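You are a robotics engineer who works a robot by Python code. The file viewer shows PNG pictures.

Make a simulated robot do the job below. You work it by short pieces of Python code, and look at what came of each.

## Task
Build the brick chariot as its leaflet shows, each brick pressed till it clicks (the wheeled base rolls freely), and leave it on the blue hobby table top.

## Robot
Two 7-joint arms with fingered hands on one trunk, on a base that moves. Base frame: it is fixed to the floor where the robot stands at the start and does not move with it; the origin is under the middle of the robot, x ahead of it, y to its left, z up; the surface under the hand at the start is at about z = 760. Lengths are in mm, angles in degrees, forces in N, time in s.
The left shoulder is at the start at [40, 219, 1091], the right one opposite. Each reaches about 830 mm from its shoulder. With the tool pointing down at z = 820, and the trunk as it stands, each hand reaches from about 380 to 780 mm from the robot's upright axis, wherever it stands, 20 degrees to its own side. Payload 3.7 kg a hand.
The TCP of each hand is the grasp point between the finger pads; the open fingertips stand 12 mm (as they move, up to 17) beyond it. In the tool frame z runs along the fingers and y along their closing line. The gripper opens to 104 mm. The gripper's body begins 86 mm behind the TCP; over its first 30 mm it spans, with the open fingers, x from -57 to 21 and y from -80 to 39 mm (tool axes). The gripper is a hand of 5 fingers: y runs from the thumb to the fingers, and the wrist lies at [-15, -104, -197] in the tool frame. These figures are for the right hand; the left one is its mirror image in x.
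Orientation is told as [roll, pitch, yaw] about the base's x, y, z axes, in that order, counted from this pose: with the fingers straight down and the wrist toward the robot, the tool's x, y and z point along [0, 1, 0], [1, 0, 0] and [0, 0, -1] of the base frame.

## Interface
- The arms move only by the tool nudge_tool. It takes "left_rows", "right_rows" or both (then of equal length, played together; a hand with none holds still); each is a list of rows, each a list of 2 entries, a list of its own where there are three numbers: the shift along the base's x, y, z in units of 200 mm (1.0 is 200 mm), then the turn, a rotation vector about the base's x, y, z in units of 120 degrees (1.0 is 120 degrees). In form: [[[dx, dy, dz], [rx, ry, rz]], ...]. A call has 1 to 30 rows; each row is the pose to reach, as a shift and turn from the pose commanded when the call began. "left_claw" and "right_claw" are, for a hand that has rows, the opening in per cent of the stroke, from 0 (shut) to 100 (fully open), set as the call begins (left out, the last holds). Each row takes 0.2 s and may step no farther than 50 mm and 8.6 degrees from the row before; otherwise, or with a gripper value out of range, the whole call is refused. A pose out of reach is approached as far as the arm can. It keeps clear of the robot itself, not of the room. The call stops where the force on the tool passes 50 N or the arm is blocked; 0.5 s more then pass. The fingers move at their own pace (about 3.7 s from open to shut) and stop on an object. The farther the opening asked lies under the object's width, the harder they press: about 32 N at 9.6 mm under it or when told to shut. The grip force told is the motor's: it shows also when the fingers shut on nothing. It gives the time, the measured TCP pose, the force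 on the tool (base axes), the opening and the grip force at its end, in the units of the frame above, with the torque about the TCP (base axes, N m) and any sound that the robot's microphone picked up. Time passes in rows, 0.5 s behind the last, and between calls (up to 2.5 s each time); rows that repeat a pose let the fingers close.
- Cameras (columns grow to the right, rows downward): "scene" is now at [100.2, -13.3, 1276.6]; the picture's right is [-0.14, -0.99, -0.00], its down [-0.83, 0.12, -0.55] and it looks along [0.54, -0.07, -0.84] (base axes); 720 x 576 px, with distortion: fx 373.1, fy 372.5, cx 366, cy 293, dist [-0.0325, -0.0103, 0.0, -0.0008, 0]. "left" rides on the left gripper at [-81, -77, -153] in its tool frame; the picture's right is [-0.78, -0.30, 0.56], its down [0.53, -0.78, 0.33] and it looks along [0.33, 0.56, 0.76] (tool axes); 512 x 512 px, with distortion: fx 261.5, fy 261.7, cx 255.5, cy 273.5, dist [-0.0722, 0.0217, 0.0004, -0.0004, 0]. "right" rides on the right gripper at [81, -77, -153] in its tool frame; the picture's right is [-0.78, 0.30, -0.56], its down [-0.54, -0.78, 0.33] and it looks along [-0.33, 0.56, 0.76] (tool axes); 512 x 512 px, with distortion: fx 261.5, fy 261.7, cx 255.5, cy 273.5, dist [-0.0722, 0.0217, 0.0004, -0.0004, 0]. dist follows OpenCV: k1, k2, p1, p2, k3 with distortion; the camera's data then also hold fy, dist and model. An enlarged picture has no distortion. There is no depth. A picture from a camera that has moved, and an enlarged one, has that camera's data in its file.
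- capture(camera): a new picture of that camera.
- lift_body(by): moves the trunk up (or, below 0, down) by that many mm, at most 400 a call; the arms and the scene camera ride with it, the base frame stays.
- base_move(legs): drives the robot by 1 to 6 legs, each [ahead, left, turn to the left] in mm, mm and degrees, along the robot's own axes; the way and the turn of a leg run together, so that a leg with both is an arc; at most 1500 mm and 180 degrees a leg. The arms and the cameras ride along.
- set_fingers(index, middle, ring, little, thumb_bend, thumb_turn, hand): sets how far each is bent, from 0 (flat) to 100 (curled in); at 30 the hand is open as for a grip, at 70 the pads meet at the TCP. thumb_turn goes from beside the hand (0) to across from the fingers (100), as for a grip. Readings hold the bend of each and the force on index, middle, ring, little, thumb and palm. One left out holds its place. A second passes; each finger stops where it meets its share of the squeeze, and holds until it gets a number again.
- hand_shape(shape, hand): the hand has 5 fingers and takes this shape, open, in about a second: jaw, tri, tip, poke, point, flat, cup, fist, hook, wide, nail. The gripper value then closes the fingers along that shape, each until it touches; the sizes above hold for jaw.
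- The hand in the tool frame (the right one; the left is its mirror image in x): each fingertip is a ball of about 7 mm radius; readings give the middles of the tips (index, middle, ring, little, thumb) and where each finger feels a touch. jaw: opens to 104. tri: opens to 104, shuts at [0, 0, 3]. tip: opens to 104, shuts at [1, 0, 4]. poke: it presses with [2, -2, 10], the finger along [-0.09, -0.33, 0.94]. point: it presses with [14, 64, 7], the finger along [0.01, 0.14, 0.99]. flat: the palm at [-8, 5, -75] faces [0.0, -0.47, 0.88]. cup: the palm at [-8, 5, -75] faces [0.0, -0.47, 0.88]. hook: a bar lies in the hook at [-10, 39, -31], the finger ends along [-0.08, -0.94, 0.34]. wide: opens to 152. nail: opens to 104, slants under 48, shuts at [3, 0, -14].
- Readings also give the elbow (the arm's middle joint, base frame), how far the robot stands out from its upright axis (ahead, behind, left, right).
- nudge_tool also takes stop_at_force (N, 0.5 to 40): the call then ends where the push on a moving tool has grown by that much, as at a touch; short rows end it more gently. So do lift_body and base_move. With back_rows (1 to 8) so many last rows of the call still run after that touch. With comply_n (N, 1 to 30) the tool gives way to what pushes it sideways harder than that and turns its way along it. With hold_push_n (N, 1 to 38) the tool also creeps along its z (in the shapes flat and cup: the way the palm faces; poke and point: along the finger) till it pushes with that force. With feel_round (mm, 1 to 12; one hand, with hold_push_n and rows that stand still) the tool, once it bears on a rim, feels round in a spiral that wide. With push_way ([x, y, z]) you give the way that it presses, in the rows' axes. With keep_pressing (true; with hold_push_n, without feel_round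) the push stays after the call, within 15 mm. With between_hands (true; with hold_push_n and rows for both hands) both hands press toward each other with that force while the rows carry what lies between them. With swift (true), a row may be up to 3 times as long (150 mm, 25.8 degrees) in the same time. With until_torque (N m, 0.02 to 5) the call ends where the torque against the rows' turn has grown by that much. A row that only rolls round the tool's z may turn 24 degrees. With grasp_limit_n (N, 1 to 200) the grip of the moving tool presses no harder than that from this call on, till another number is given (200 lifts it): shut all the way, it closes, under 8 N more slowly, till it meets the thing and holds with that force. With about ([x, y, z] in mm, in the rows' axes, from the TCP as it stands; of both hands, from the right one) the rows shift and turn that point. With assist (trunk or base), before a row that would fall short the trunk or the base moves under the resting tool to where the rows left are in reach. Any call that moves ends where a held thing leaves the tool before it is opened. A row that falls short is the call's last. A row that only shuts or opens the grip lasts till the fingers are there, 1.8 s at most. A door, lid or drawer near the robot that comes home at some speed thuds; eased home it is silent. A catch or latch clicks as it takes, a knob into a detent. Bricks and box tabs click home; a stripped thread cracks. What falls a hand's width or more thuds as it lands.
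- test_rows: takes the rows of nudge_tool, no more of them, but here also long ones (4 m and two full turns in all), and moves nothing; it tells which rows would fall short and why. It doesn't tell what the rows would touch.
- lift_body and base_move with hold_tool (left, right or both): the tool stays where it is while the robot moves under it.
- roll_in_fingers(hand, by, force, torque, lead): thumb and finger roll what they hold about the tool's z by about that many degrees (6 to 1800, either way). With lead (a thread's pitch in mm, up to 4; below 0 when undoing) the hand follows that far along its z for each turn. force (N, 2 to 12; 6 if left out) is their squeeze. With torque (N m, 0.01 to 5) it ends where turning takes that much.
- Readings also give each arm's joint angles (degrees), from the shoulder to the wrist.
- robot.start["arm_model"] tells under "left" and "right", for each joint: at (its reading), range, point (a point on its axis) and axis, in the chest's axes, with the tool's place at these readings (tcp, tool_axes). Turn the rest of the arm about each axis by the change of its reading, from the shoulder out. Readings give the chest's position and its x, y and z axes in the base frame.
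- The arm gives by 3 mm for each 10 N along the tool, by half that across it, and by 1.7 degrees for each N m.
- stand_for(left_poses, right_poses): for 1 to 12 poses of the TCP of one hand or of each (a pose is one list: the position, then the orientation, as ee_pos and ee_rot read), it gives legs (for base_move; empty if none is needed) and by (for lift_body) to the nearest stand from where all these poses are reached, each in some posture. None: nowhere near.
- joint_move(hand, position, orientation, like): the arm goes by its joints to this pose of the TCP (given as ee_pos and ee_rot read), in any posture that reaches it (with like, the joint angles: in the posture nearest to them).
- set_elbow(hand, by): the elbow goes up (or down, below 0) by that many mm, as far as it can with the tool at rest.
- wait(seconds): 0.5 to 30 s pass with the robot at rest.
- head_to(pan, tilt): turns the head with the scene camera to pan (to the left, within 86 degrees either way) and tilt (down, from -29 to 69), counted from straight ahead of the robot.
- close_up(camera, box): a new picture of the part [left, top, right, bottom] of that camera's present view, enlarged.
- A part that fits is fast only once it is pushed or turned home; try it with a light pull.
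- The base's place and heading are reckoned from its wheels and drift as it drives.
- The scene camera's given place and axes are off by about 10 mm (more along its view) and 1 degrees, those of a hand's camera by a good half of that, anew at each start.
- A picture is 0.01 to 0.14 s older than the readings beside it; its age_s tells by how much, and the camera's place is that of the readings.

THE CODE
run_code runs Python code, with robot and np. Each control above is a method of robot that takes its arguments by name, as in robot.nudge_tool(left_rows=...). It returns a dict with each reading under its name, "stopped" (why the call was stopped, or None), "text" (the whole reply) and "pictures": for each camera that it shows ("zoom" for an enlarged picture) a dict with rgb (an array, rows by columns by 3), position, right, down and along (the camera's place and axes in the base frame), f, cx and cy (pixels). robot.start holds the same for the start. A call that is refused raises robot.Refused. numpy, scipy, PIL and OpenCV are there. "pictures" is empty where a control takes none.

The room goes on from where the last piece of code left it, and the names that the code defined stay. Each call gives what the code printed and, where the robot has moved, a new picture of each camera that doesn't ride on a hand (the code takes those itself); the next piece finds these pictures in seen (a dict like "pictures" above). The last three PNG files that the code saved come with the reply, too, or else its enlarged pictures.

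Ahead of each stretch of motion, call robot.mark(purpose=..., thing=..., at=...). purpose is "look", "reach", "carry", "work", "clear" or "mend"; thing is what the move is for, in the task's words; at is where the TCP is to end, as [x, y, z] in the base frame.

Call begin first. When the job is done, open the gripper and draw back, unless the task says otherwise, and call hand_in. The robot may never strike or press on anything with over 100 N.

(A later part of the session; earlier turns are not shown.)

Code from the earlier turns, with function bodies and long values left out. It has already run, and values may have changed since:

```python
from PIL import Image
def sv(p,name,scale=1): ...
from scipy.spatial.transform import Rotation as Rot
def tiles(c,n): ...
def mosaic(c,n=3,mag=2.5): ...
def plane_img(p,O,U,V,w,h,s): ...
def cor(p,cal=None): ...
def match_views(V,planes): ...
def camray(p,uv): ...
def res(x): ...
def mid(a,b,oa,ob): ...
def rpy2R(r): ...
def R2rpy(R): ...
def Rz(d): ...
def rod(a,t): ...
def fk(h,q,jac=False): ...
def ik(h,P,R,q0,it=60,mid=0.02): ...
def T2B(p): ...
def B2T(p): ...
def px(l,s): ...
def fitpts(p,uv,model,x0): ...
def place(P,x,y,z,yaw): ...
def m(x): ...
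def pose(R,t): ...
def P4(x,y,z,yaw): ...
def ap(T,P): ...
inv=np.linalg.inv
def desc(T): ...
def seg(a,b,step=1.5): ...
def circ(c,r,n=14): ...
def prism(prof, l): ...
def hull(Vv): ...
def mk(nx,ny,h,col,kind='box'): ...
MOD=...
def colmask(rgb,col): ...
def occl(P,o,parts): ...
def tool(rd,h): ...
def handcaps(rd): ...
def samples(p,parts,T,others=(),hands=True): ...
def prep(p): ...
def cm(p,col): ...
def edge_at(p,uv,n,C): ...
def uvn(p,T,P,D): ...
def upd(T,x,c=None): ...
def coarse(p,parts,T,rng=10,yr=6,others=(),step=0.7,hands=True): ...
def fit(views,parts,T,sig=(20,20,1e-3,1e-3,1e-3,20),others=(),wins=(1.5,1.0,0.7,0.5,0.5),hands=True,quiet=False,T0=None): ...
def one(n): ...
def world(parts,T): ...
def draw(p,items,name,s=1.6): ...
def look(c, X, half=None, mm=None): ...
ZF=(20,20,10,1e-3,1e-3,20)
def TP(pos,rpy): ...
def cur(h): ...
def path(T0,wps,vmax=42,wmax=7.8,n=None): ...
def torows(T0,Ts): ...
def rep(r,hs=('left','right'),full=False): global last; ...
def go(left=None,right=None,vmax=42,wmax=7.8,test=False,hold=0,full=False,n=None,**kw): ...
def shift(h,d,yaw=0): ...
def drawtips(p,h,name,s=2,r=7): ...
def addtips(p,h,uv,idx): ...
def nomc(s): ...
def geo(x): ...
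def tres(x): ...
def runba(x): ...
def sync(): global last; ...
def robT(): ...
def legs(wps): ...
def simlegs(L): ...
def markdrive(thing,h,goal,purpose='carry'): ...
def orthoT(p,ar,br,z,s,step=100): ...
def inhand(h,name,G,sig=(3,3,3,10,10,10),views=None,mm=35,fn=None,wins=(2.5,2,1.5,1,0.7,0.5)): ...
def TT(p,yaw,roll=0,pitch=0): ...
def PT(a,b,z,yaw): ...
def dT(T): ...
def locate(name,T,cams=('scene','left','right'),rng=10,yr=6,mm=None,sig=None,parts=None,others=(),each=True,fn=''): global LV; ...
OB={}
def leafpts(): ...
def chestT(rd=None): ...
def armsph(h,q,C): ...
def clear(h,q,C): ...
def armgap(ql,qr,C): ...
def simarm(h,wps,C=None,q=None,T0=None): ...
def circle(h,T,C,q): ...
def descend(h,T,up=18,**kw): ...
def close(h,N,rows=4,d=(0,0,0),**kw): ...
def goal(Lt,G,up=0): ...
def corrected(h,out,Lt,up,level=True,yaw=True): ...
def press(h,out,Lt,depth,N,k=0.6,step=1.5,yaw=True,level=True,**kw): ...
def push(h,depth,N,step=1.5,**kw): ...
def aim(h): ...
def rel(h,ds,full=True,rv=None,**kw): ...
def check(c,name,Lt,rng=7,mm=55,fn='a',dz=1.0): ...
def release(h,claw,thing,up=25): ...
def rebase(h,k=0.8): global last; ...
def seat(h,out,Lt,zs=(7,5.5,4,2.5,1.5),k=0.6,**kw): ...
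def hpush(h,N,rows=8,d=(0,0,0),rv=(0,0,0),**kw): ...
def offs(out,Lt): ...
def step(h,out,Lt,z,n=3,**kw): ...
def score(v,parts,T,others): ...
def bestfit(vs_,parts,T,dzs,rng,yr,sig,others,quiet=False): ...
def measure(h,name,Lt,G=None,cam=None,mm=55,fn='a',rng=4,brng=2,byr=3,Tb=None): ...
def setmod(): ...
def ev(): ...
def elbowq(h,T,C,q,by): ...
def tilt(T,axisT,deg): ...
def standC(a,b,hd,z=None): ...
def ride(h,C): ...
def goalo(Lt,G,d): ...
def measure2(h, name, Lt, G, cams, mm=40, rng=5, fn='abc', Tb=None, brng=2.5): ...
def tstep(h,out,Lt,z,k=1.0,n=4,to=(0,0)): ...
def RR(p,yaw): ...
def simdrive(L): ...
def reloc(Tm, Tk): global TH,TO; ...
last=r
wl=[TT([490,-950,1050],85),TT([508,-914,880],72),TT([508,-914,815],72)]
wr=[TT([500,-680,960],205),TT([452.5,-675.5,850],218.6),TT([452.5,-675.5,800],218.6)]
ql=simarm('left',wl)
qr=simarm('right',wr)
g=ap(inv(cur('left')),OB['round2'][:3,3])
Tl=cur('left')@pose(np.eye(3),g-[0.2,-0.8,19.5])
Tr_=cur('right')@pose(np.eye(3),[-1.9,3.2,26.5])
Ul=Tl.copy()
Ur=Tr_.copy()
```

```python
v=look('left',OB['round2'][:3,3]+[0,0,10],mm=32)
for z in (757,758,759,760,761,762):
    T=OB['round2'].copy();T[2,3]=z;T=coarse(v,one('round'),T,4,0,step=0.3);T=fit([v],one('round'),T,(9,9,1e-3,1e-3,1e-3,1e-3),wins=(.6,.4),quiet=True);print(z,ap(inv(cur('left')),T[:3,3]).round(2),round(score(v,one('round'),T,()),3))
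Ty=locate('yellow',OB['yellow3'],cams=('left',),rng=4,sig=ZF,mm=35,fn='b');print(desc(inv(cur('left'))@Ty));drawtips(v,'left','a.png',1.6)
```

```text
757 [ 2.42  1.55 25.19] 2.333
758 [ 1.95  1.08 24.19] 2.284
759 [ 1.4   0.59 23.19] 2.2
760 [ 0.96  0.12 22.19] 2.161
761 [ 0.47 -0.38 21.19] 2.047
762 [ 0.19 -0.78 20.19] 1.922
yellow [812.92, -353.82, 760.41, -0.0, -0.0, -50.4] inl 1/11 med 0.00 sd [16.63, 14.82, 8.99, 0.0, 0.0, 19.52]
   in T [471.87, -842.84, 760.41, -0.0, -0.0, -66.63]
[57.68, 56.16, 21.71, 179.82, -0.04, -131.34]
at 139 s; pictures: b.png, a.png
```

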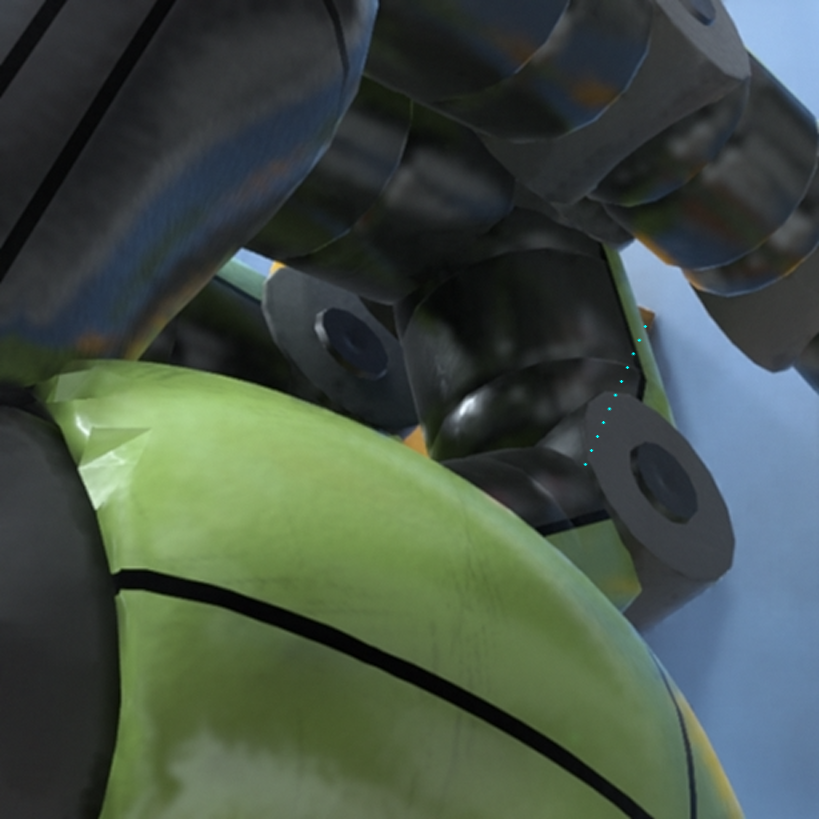

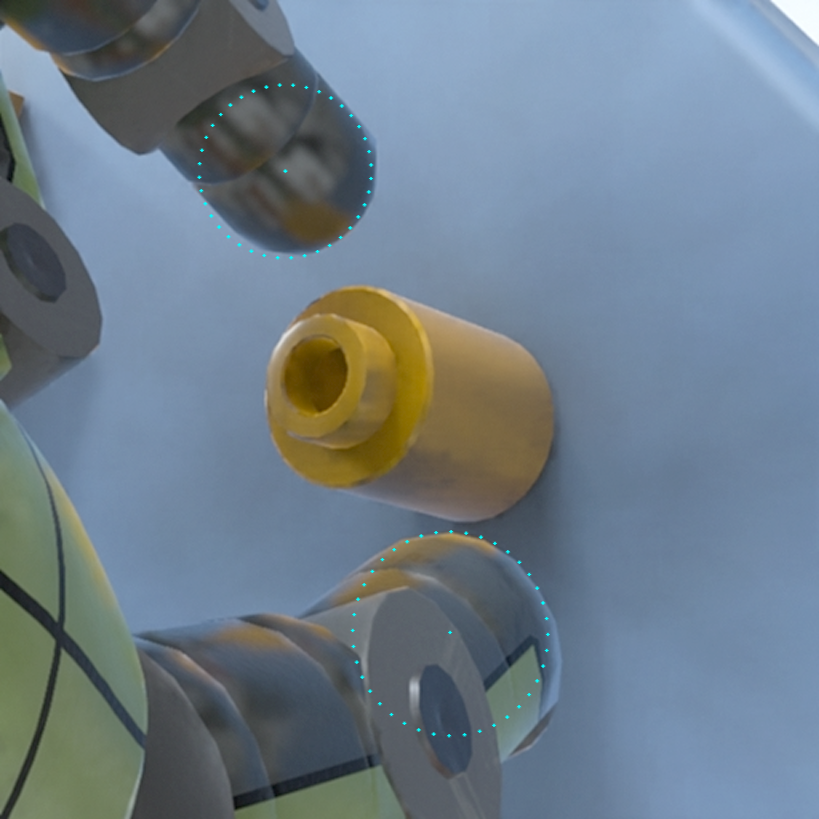

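```python
r=close('left',10,rows=5,d=cur('left')[:3,:3]@[0.8,0.9,2.8])
GL=inhand('left','round',pose(np.diag([1.,-1,-1]),[0,-1,19.5]),sig=(3,1,3,5,5,5),fn='a')
r=close('right',10,rows=8,hold_push_n=7,push_way=[0,0,-1])
OB['green']=locate('green',OB['green'],cams=('right',),rng=5,yr=3,sig=(20,20,5,3,3,20),fn='b');print(desc(inv(cur('right'))@OB['green']));aim('right')
sv(look('scene',cur('right')[:3,3],mm=60),'c.png',1.4)
```

```text
t 140.7 stopped None {'left_mean force': [-0.21, 0.05, 0.27], 'left_touch': [[-0.4, 6.0, 3.9], None, None, None, [0.2, -9.7, 2.9]], 'right_mean force': [0.45, 0.14, 1.47], 'right_touch': [None, [-10.9, 44.0, 13.1], None, None, None], "left joints allow a turn about the tool's z of": [210.0, -80.0]}
  left [867.9, -411.7, 779.3] [-0.1, 0.1, 88.3] F [0.5, -1.3, 0.4] M [0.03, 0.01, 0.01] w 10.1 gf 10.3 elb [736.1, -782.7, 1021.4]
    tips [[-1.2, 10.6, 4.0], [9.1, -2.3, -51.0], [25.6, -6.5, -58.7], [35.5, -8.3, -65.6], [1.0, -15.6, 3.2]] ff [9.5, 0.1, 0.1, 0.1, 9.6, 0.0] q [59.2, 42.4, -92.4, 122.4, 39.4, -50.3, 32.3]
round [865.6, -414.19, 759.48, 0.29, -0.8, 178.18] inl 68/81 med 0.30 sd [0.26, 0.29, 0.61, 0.3, 0.3, 0.0]
   in hand [ 0.75 -1.64 19.5 ] up in tool [-0.017  0.007 -1.   ] x in tool [ 1.     0.    -0.017]
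t 143.4 stopped None {'left_mean force': [0.21, -0.07, 0.18], 'left_touch': [[-0.2, 6.1, 3.1], None, None, None, [-0.2, -9.4, 2.4]], 'right_mean force': [0.23, -0.2, 6.89], 'right_touch': [[8.9, 30.2, 6.0], [-10.0, 32.9, 9.8], None, None, [-0.7, -33.2, 6.8]], "right joints allow a turn about the tool's z of": [180.0, -20.0]}
  right [743.9, -199.6, 771.7] [-0.1, -0.2, -125.2] F [-1.1, -1.2, 6.0] M [-0.03, 0.08, 0.01] w 59.1 gf 5.3 elb [1077.6, -173.4, 990.9]
    tips [[8.7, 35.0, 4.3], [-7.6, 36.2, 3.9], [-25.3, -6.3, -60.2], [-36.3, -7.5, -66.2], [-0.1, -37.6, 3.1]] ff [3.0, 3.7, 0.1, 0.1, 4.9, 0.0] q [57.1, 14.0, -50.8, 48.6, 81.9, -73.6, -70.5]
green [745.68, -200.23, 757.27, -0.32, 0.13, -34.75] inl 591/660 med 0.28 sd [0.12, 0.05, 0.17, 0.17, 0.13, 0.06]
   in T [450.24, -676.58, 757.27, -0.32, 0.13, -50.98]
[0.76, -0.82, 14.0, 179.88, 0.1, -0.55]
aim - measured [-0.4  0.1 -3.4]
at 143 s; pictures: scene, a.png, b.png, c.png
```

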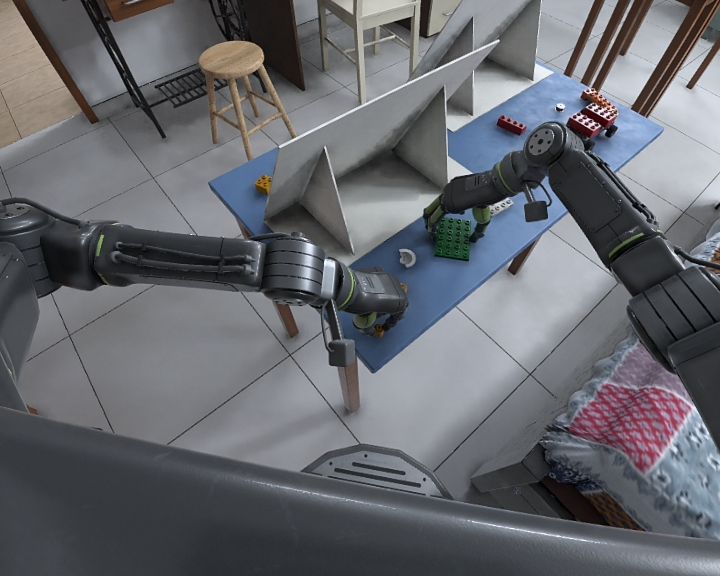

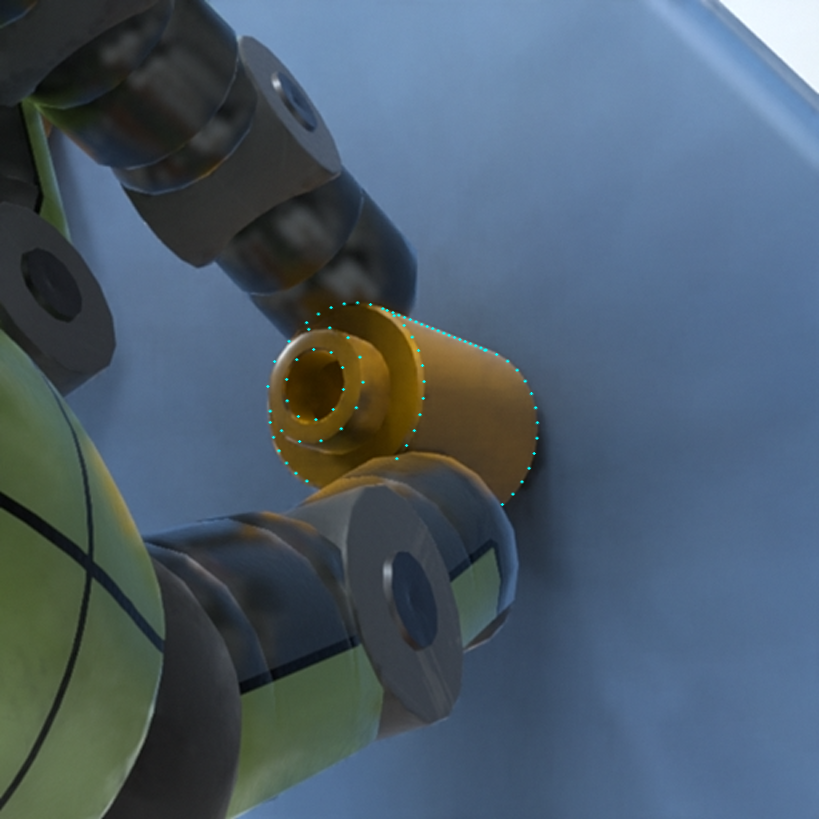

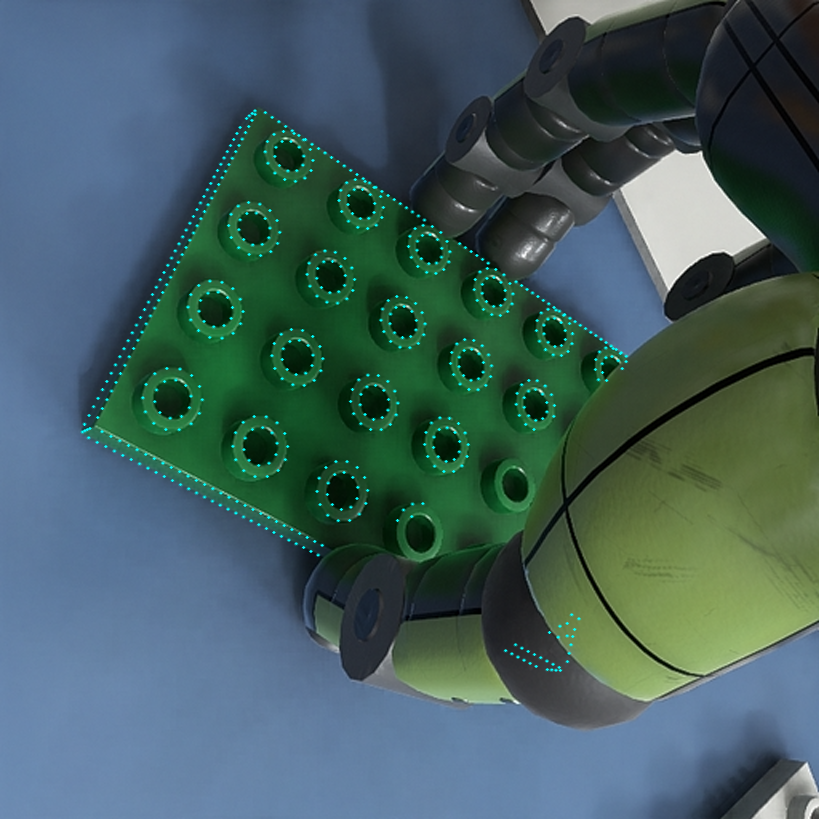

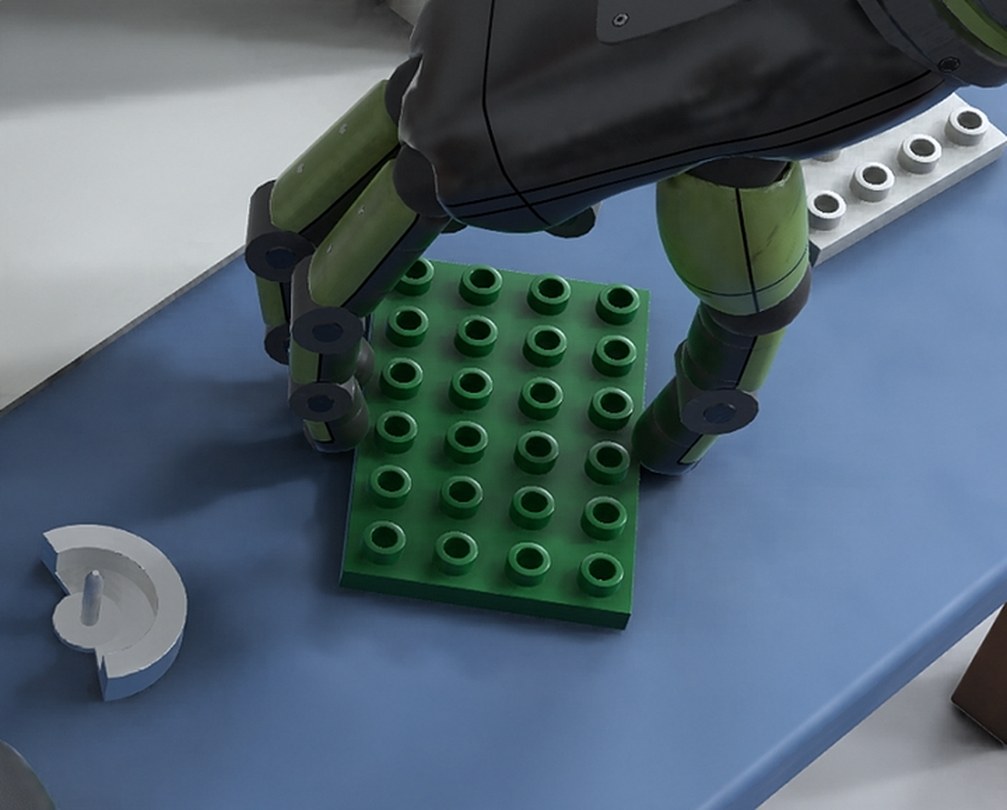

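```python
T0=cur('right');c=np.array([-11,40,13.]);Dr=Rot.from_rotvec(np.radians([-1.5,-2.5,0])).as_matrix()
print((Dr@(np.array([[0,-42,11.5],[9,40,12]])-c).T).T+c)
Tn=T0@pose(Dr,c-Dr@c);Tn[2,3]+=1
r=go(right=Tn,n=3,hold=2,right_claw=68,full=True);sync()
OB['green']=locate('green',OB['green'],cams=('right',),rng=4,yr=3,sig=(20,20,5,3,3,20));print(desc(inv(cur('right'))@OB['green']));aim('right')
```

```text
[[ 8.12781811e-03 -4.20048767e+01  1.41275286e+01]
 [ 9.02457992e+00  3.99852520e+01  1.28735824e+01]]
t 145.8 stopped None {'left_mean force': [0.07, 0.01, -0.01], 'left_touch': [[-1.1, 5.6, 3.9], None, None, None, [-1.2, -8.4, 3.2]], 'right_mean force': [-1.39, -2.17, 6.32], 'right_touch': [None, None, None, None, [4.4, -52.1, 10.6]], "right joints allow a turn about the tool's z of": [190.0, -20.0]}
  right [743.9, -200.0, 771.3] [-2.7, -1.1, -125.0] F [-1.5, -1.6, 7.3] M [0.23, -0.18, 0.01] w 72.6 gf 0.1 elb [1087.9, -166.8, 983.6]
    tips [[9.1, 42.3, 3.5], [-7.5, 42.1, 4.4], [-24.0, -6.8, -54.8], [-37.3, -8.0, -62.3], [0.0, -46.0, 2.9]] ff [0.0, 0.0, 0.1, 0.0, 6.8, 0.0] q [55.5, 15.6, -50.3, 52.3, 81.4, -71.8, -70.5]
green [744.44, -201.18, 757.46, -0.32, 0.1, -34.29] inl 622/669 med 0.30 sd [0.13, 0.05, 0.16, 0.15, 0.13, 0.06]
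   in T [448.78, -677.14, 757.46, -0.32, 0.1, -50.52]
[1.16, 0.3, 13.79, -179.36, 2.38, -0.82]
aim - measured [ 0.6  0.8 -3.9]
at 146 s; pictures: scene, 629_zoom.png
```

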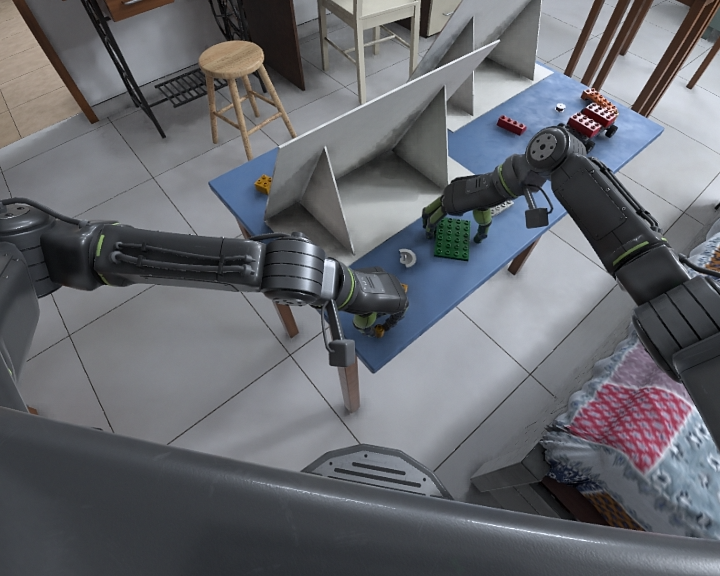

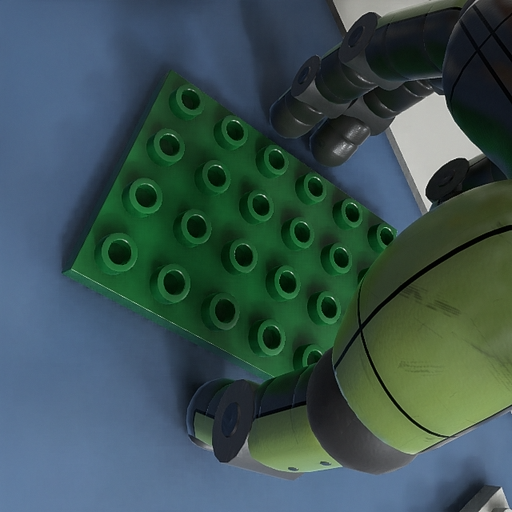

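```python
T0=cur('right');rv=T0[:3,:3]@np.array([0.45,0,0]);d=T0[:3,:3]@np.array([0.8,1.0,0.3])
r=rep(robot.nudge_tool(right_rows=[[(d/200).tolist(),(rv/120).tolist()]]*8,right_claw=0,grasp_limit_n=8,hold_push_n=7,push_way=[0,0,-1]),['right'],True);sync()
GG=inhand('right','green',inv(cur('right'))@OB['green'],mm=70);
robot.mark(purpose="carry",thing="green plate",at=(cur('right')[:3,3]+[0,0,15]).round(1).tolist())
r=rel('right',[(0,0,z) for z in (3,6,11,16,19)])
GG=inhand('right','green',GG,mm=70,fn='a');sv(look('scene',cur('right')[:3,3],mm=60),'c.png',1.4)
```

```text
t 147.9 stopped None {'left_mean force': [-0.17, -0.14, -0.14], 'left_touch': [[-1.8, 6.0, 4.7], None, None, None, [0.2, -9.2, 3.1]], 'right_mean force': [-0.19, -0.08, 7.65], 'right_touch': [[10.1, 27.6, 7.6], [-9.3, 27.2, 6.4], None, None, [0.8, -40.8, 7.9]], "right joints allow a turn about the tool's z of": [190.0, -20.0]}
  right [745.3, -201.2, 772.2] [-2.7, -0.7, -125.1] F [0.2, -0.8, 7.1] M [0.1, -0.12, 0.01] w 57.2 gf 5.3 elb [1090.1, -168.4, 986.0]
    tips [[9.4, 31.4, 3.9], [-9.1, 31.5, 2.8], [-25.1, -7.1, -58.6], [-36.3, -7.2, -64.3], [-0.2, -41.9, 2.9]] ff [3.2, 2.6, 0.0, 0.0, 8.0, 0.0] q [55.4, 15.7, -50.4, 52.9, 81.0, -71.8, -70.1]
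green [743.4, -199.1, 754.34, 0.27, 3.13, -36.54] inl 306/637 med 0.72 sd [0.32, 0.15, 0.43, 0.46, 0.43, 0.22]
   in hand [-1.08 -1.11 17.42] up in tool [ 0.008  0.021 -1.   ] x in tool [1.    0.024 0.008]
t 149.3 stopped stopped in row 5 (right hand): the held thing left the tool; the commanded pose is now the measured one {'left_touch': [[-0.3, 6.6, 3.3], None, None, None, [-0.1, -9.0, 2.8]], "right joints allow a turn about the tool's z of": [190.0, -30.0], 'stopped in row 5 (right hand)': 'the held thing left the tool; the commanded pose is now the measured one'}
  right [744.7, -200.9, 787.4] [-2.6, -0.9, -124.9] F [0.7, 0.0, -0.4] M [-0.01, -0.02, -0.01] w 33.4 gf 0.0 elb [1096.3, -162.3, 989.7]
    tips [[8.9, 19.8, 3.7], [-8.6, 19.0, 3.0], [-24.6, -6.6, -60.5], [-37.1, -7.6, -65.4], [1.4, -25.4, 2.0]] ff [0.0, 0.0, 0.0, 0.0, 0.0, 0.0] q [55.9, 16.8, -50.0, 56.0, 81.0, -73.2, -67.7]
green [744.87, -200.69, 772.21, -9.57, 2.13, -36.83] inl 149/628 med 0.59 sd [0.43, 0.2, 0.69, 0.99, 0.88, 0.39]
   in hand [-0.48 -0.33 16.09] up in tool [-0.003 -0.147 -0.989] x in tool [ 1.     0.03  -0.008]
at 150 s; pictures: scene, a.png, c.png
```

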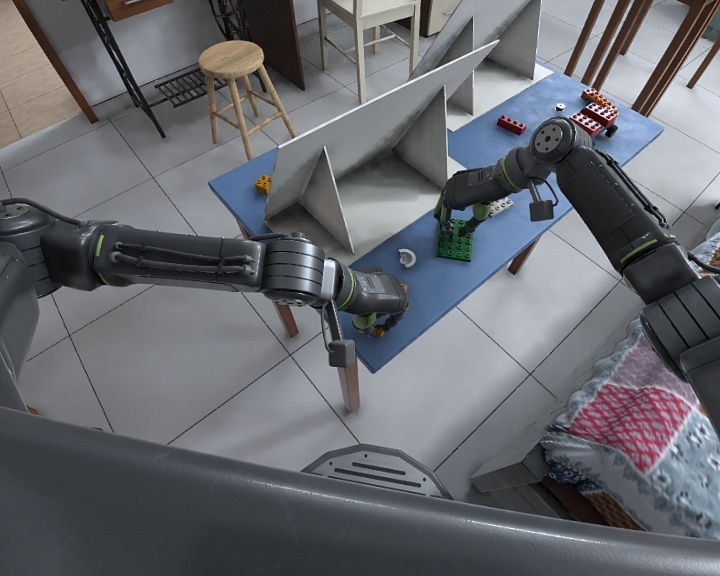

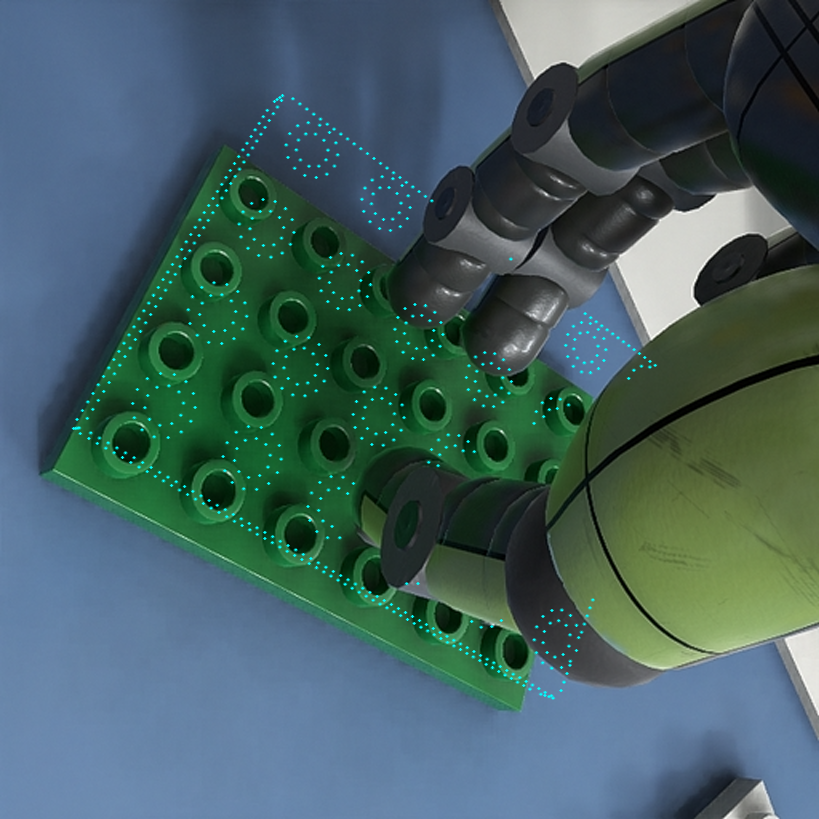

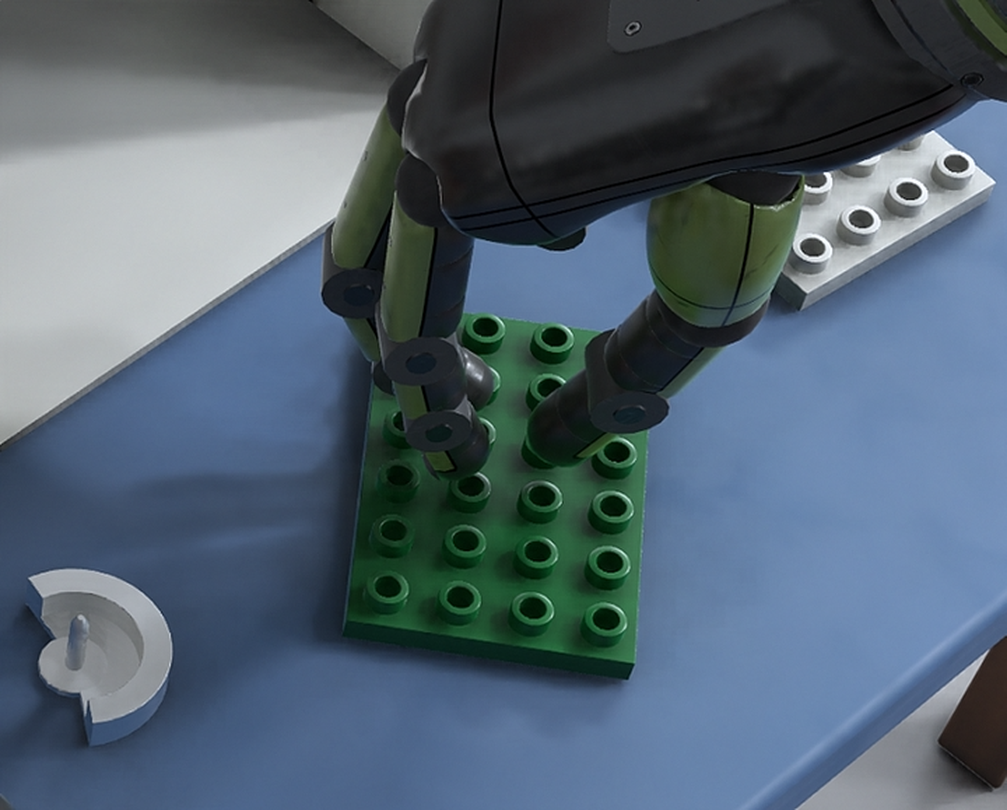

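```python
OB['green']=locate('green',PT(452,-677,760,-51),cams=('scene',),rng=8)
def ph(c,yaw,s,z=772.5):
    # hand pose for the plate centred at c with its long axis at yaw, gripped s along that axis
    return TT(np.array([*c,z])+Rz(yaw)@[s,0,0],yaw+270)
g=dT(OB['green'])
for b in(-700,-760):
    wp=[ph(g[:2],g[5],31),ph((495,(b+g[1])/2),-30,31),ph((538,b),-10,31)];q=simarm('right',wp);go(right=wp,test=True)
wp=[ph(g[:2],g[5],-31),ph((470,-677),-115,-31),ph((534,-677),-176,-31)];q=simarm('right',wp);print(armgap(last['left_joint angles'],q,chestT()));go(right=wp,test=True)
for stand,tb in(((535,410,-90),-166),((535,345,-90),-228),((535,365,-90),-228)):
    C=standC(*stand);T0=C@TP([400,-190,-30],[0,0,35]);q=[76,52,-35,122,87,-100,28]
    wp=[TT([450,tb+90,1000],-25),TT([434,tb,828],-1)];q=simarm('right',wp,C,q,T0);print('    ',[(c[1],c[2]) for c in circle('right',wp[-1],C,q)][::2])
```

```text
green [749.3, -197.21, 760.0, -0.0, -0.0, -34.76] inl 480/671 med 0.42 sd [0.05, 0.05, 0.0, 0.0, 0.0, 0.08]
   in T [454.56, -674.69, 760.0, -0.0, -0.0, -50.99]
right err 0 clear 91 elbowT [ 836. -727.  986.] q [  54.   25.  -55.   63.   90.  -97. -101.]
8 every row is in reach
right fingertips at the last pose, as now bent (base frame): [[877.0, -201.0, 768.0], [859.0, -204.0, 768.0], [841.0, -191.0, 828.0], [829.0, -191.0, 834.0], [866.0, -182.0, 769.0]]
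right err 0 clear 92 elbowT [ 856. -734.  968.] q [ 49.  27. -55.  78.  89. -93. -90.]
8 every row is in reach
right fingertips at the last pose, as now bent (base frame): [[893.0, -258.0, 768.0], [876.0, -261.0, 768.0], [858.0, -248.0, 828.0], [846.0, -249.0, 834.0], [882.0, -239.0, 769.0]]
right err 0 clear 43 elbowT [ 872. -797.  900.] q [  31.   21.  -45.  101.    0. -100.   76.]
87.08571054471952
19 every row is in reach
right fingertips at the last pose, as now bent (base frame): [[844.0, -163.0, 768.0], [861.0, -156.0, 768.0], [881.0, -164.0, 828.0], [892.0, -161.0, 834.0], [860.0, -179.0, 769.0]]
right err 0 clear 26 elbowT [ 230.   97. 1019.] q [ 62.  19. -52.  52.  86. -79. -68.]
     [([233.0, 66.0, 1154.0], 69), ([214.0, 73.0, 1122.0], 48), ([209.0, 85.0, 1070.0], 24), ([250.0, 102.0, 997.0], 50), ([306.0, 109.0, 974.0], 86), ([365.0, 109.0, 980.0], 96), ([412.0, 102.0, 1012.0], 96)]
right err 0 clear -8 elbowT [ 227.   34. 1017.] q [ 61.  19. -52.  54.  86. -79. -68.]
     [([230.0, 2.0, 1156.0], 68), ([211.0, 9.0, 1123.0], 45), ([205.0, 21.0, 1070.0], 7), ([248.0, 39.0, 995.0], 32), ([305.0, 46.0, 970.0], 85), ([366.0, 46.0, 977.0], 96), ([414.0, 39.0, 1009.0], 96)]
right err 0 clear 6 elbowT [ 249.   41. 1031.] q [ 65.  15. -52.  43.  86. -79. -73.]
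     [([413.0, 37.0, 1063.0], 96), ([397.0, 44.0, 1030.0], 96), ([360.0, 50.0, 1002.0], 96), ([312.0, 50.0, 995.0], 85), ([266.0, 45.0, 1014.0], 45), ([231.0, 31.0, 1073.0], 26), ([236.0, 22.0, 1116.0], 54)]
at 150 s; pictures: scene, 646_zoom.png
```

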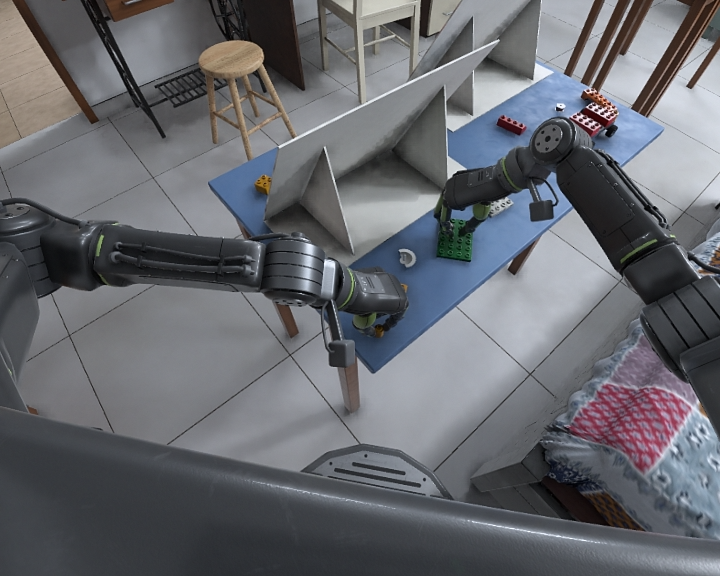

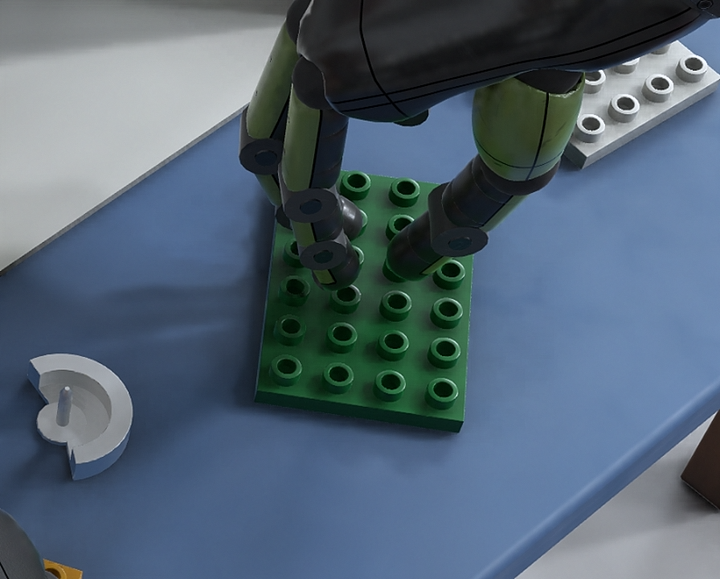

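```python
Tg=locate('green',OB['green'],cams=('right',),rng=4,yr=1.5,sig=(20,20,5,1e-3,1e-3,20));gi=ap(inv(cur('right')),Tg[:3,3]);print(gi)
robot.mark(purpose="mend",thing="green plate",at=ph(g[:2],g[5],31)[:3,3].round(1).tolist())
Tn=ph(g[:2],g[5],31,z=cur('right')[2,3]-3)
r=go(right=Tn,n=7,right_claw=69,full=True);sync()
Tg=locate('green',OB['green'],cams=('right',),rng=4,yr=1.5,sig=(20,20,5,1e-3,1e-3,20),fn='a');gi=ap(inv(cur('right')),Tg[:3,3]);print(gi)
```

```text
green [747.77, -197.19, 758.43, -0.0, -0.0, -34.75] inl 569/703 med 0.36 sd [0.08, 0.03, 0.14, 0.0, 0.0, 0.05]
   in T [453.09, -674.24, 758.43, -0.0, -0.0, -50.98]
[ 0.50502436 -5.10279664 29.74953119]
t 152.0 stopped None {'left_touch': [[-1.5, 6.4, 4.2], None, None, None, [-0.2, -10.1, 2.2]], "right joints allow a turn about the tool's z of": [170.0, -40.0]}
  right [774.8, -214.0, 784.2] [0.1, 0.0, -124.5] F [0.9, -0.3, -0.4] M [0.02, 0.01, -0.02] w 73.0 gf 0.1 elb [1117.9, -153.5, 977.4]
    tips [[9.0, 43.2, 4.1], [-7.9, 42.6, 4.0], [-25.1, -7.1, -55.1], [-37.2, -7.4, -61.5], [-0.2, -43.4, 3.0]] ff [0.0, 0.0, 0.0, 0.0, 0.0, 0.0] q [52.7, 20.5, -50.4, 64.8, 80.7, -75.2, -62.2]
green [747.2, -196.67, 758.74, -0.0, -0.0, -34.79] inl 406/552 med 0.34 sd [0.14, 0.05, 0.2, 0.0, 0.0, 0.07]
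   in T [452.69, -673.58, 758.74, -0.0, -0.0, -51.02]
[-33.19386093   0.93843222  26.89301686]
at 152 s; pictures: scene, a.png
```

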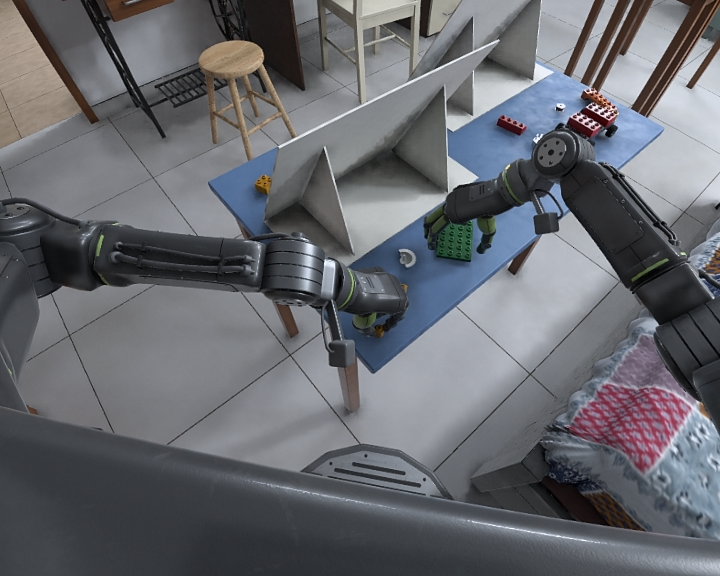

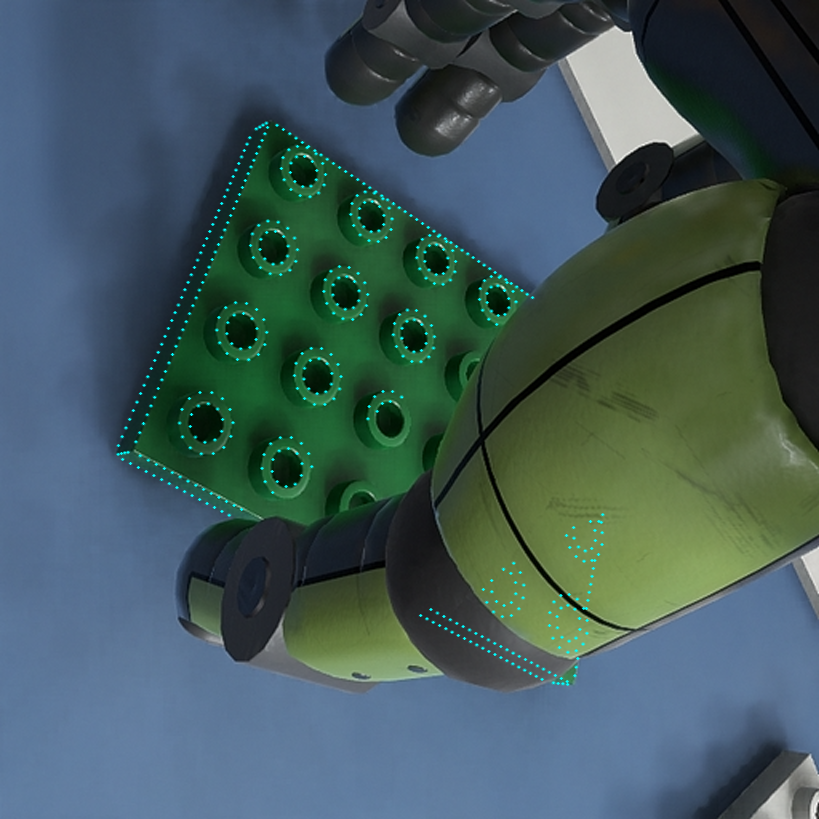

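```python
R_=cur('right')[:3,:3]
r=rel('right',[R_@[-1.5,0.5,z] for z in (4,9,11.8,12.7)])
r=rel('right',[(0,0,0)]*4,right_claw=57,grasp_limit_n=4)
Tg=locate('green',OB['green'],cams=('right',),rng=4,yr=1.5,sig=(20,20,5,1e-3,1e-3,20));GG=inv(cur('right'))@Tg;print(desc(GG))
z=cur('right')[2,3]
r=go(right=[ph((490,-688),-28,31,z),ph((522,-700),-5,31,z)],vmax=9,wmax=5,full=True);sync()
Tg=cur('right')@GG;d=dT(Tg);OB['green']=locate('green',PT(d[0],d[1],760,d[5]),cams=('scene',),rng=8,fn='b')
Tg=locate('green',OB['green'],cams=('right',),rng=4,yr=1.5,sig=(20,20,5,1e-3,1e-3,20),fn='a');GG=inv(cur('right'))@Tg;print(desc(GG))
Image.fromarray(orthoT(look('scene',T2B([540,-700,760]),mm=80),(470,610),(-780,-620),760,5,10)).save('c.png')
```

```text
t 153.2 stopped None {'left_touch': [[-0.7, 5.6, 4.2], None, None, None, [0.1, -9.5, 3.0]], 'right_touch': [None, [-13.0, 42.9, 12.1], None, None, None], "right joints allow a turn about the tool's z of": [200.0, -40.0]}
  right [773.4, -214.2, 771.2] [0.1, 0.0, -124.5] F [-0.7, 0.2, 0.1] M [-0.02, 0.07, 0.02] w 72.9 gf 0.1 elb [1113.1, -159.5, 976.3]
    tips [[9.0, 43.2, 4.1], [-9.0, 43.1, 4.0], [-25.1, -7.1, -55.1], [-37.2, -7.4, -61.5], [-0.2, -43.4, 3.0]] ff [0.0, 0.7, 0.0, 0.0, 0.1, 0.0] q [52.2, 19.5, -50.5, 62.3, 80.5, -74.2, -64.1]
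t 155.1 stopped None {'left_mean force': [-0.02, -0.1, 0.11], 'left_touch': [[-1.4, 5.5, 4.5], None, None, None, [-1.2, -10.5, 3.6]], 'right_mean force': [-0.16, -0.18, 0.97], 'right_touch': [[8.4, 29.8, 7.4], [-9.0, 29.9, 6.7], None, None, [0.2, -32.4, 7.0]], "right joints allow a turn about the tool's z of": [200.0, -40.0]}
  right [773.2, -214.0, 771.6] [0.1, 0.0, -124.5] F [0.5, -0.6, 0.9] M [-0.04, -0.03, -0.02] w 60.2 gf 1.7 elb [1113.1, -159.5, 976.3]
    tips [[8.6, 35.5, 3.7], [-8.9, 35.9, 3.8], [-25.9, -6.3, -59.3], [-36.8, -6.7, -65.2], [-0.1, -39.3, 2.6]] ff [1.0, 0.8, 0.0, 0.1, 1.4, 0.0] q [52.3, 19.4, -50.5, 62.2, 80.5, -74.2, -64.1]
green [747.11, -196.08, 757.33, -0.0, -0.0, -34.15] inl 376/530 med 0.28 sd [0.13, 0.04, 0.18, 0.0, 0.0, 0.06]
   in T [452.77, -672.99, 757.33, -0.0, -0.0, -50.38]
[-31.03, -0.76, 14.88, -179.87, -0.08, -0.41]
t 157.9 stopped None {'left_touch': [[-0.6, 5.5, 3.8], None, None, None, [0.1, -9.7, 3.1]], 'right_touch': [[7.5, 30.2, 6.5], [-8.7, 29.6, 6.0], None, None, [0.1, -33.2, 7.1]], "right joints allow a turn about the tool's z of": [210.0, -80.0]}
  right [853.0, -196.5, 772.6] [-0.1, 0.1, -79.1] F [-0.2, -0.5, 1.7] M [-0.01, 0.03, -0.01] w 59.4 gf 0.6 elb [1110.0, -149.7, 992.2]
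    tips [[8.5, 34.3, 4.1], [-8.4, 36.1, 4.3], [-24.1, -5.5, -58.1], [-36.4, -7.8, -63.4], [-0.1, -39.3, 2.6]] ff [0.5, 0.9, 0.1, 0.0, 1.3, 0.0] q [55.7, 20.9, -54.8, 57.5, 87.8, -99.5, -105.2]
green [822.85, -200.2, 760.0, -0.0, 0.0, 9.36] inl 250/391 med 0.66 sd [0.09, 0.09, 0.0, 0.0, 0.0, 0.13]
   in T [524.35, -698.12, 760.0, -0.0, 0.0, -6.87]
green [821.98, -201.54, 757.91, -0.0, 0.0, 11.2] inl 274/530 med 0.70 sd [0.18, 0.24, 0.41, 0.0, 0.0, 0.17]
   in T [523.13, -699.16, 757.91, -0.0, 0.0, -5.03]
[-31.71, -1.11, 15.14, -179.88, 0.15, -0.37]
at 158 s; pictures: scene, b.png, a.png, c.png
```

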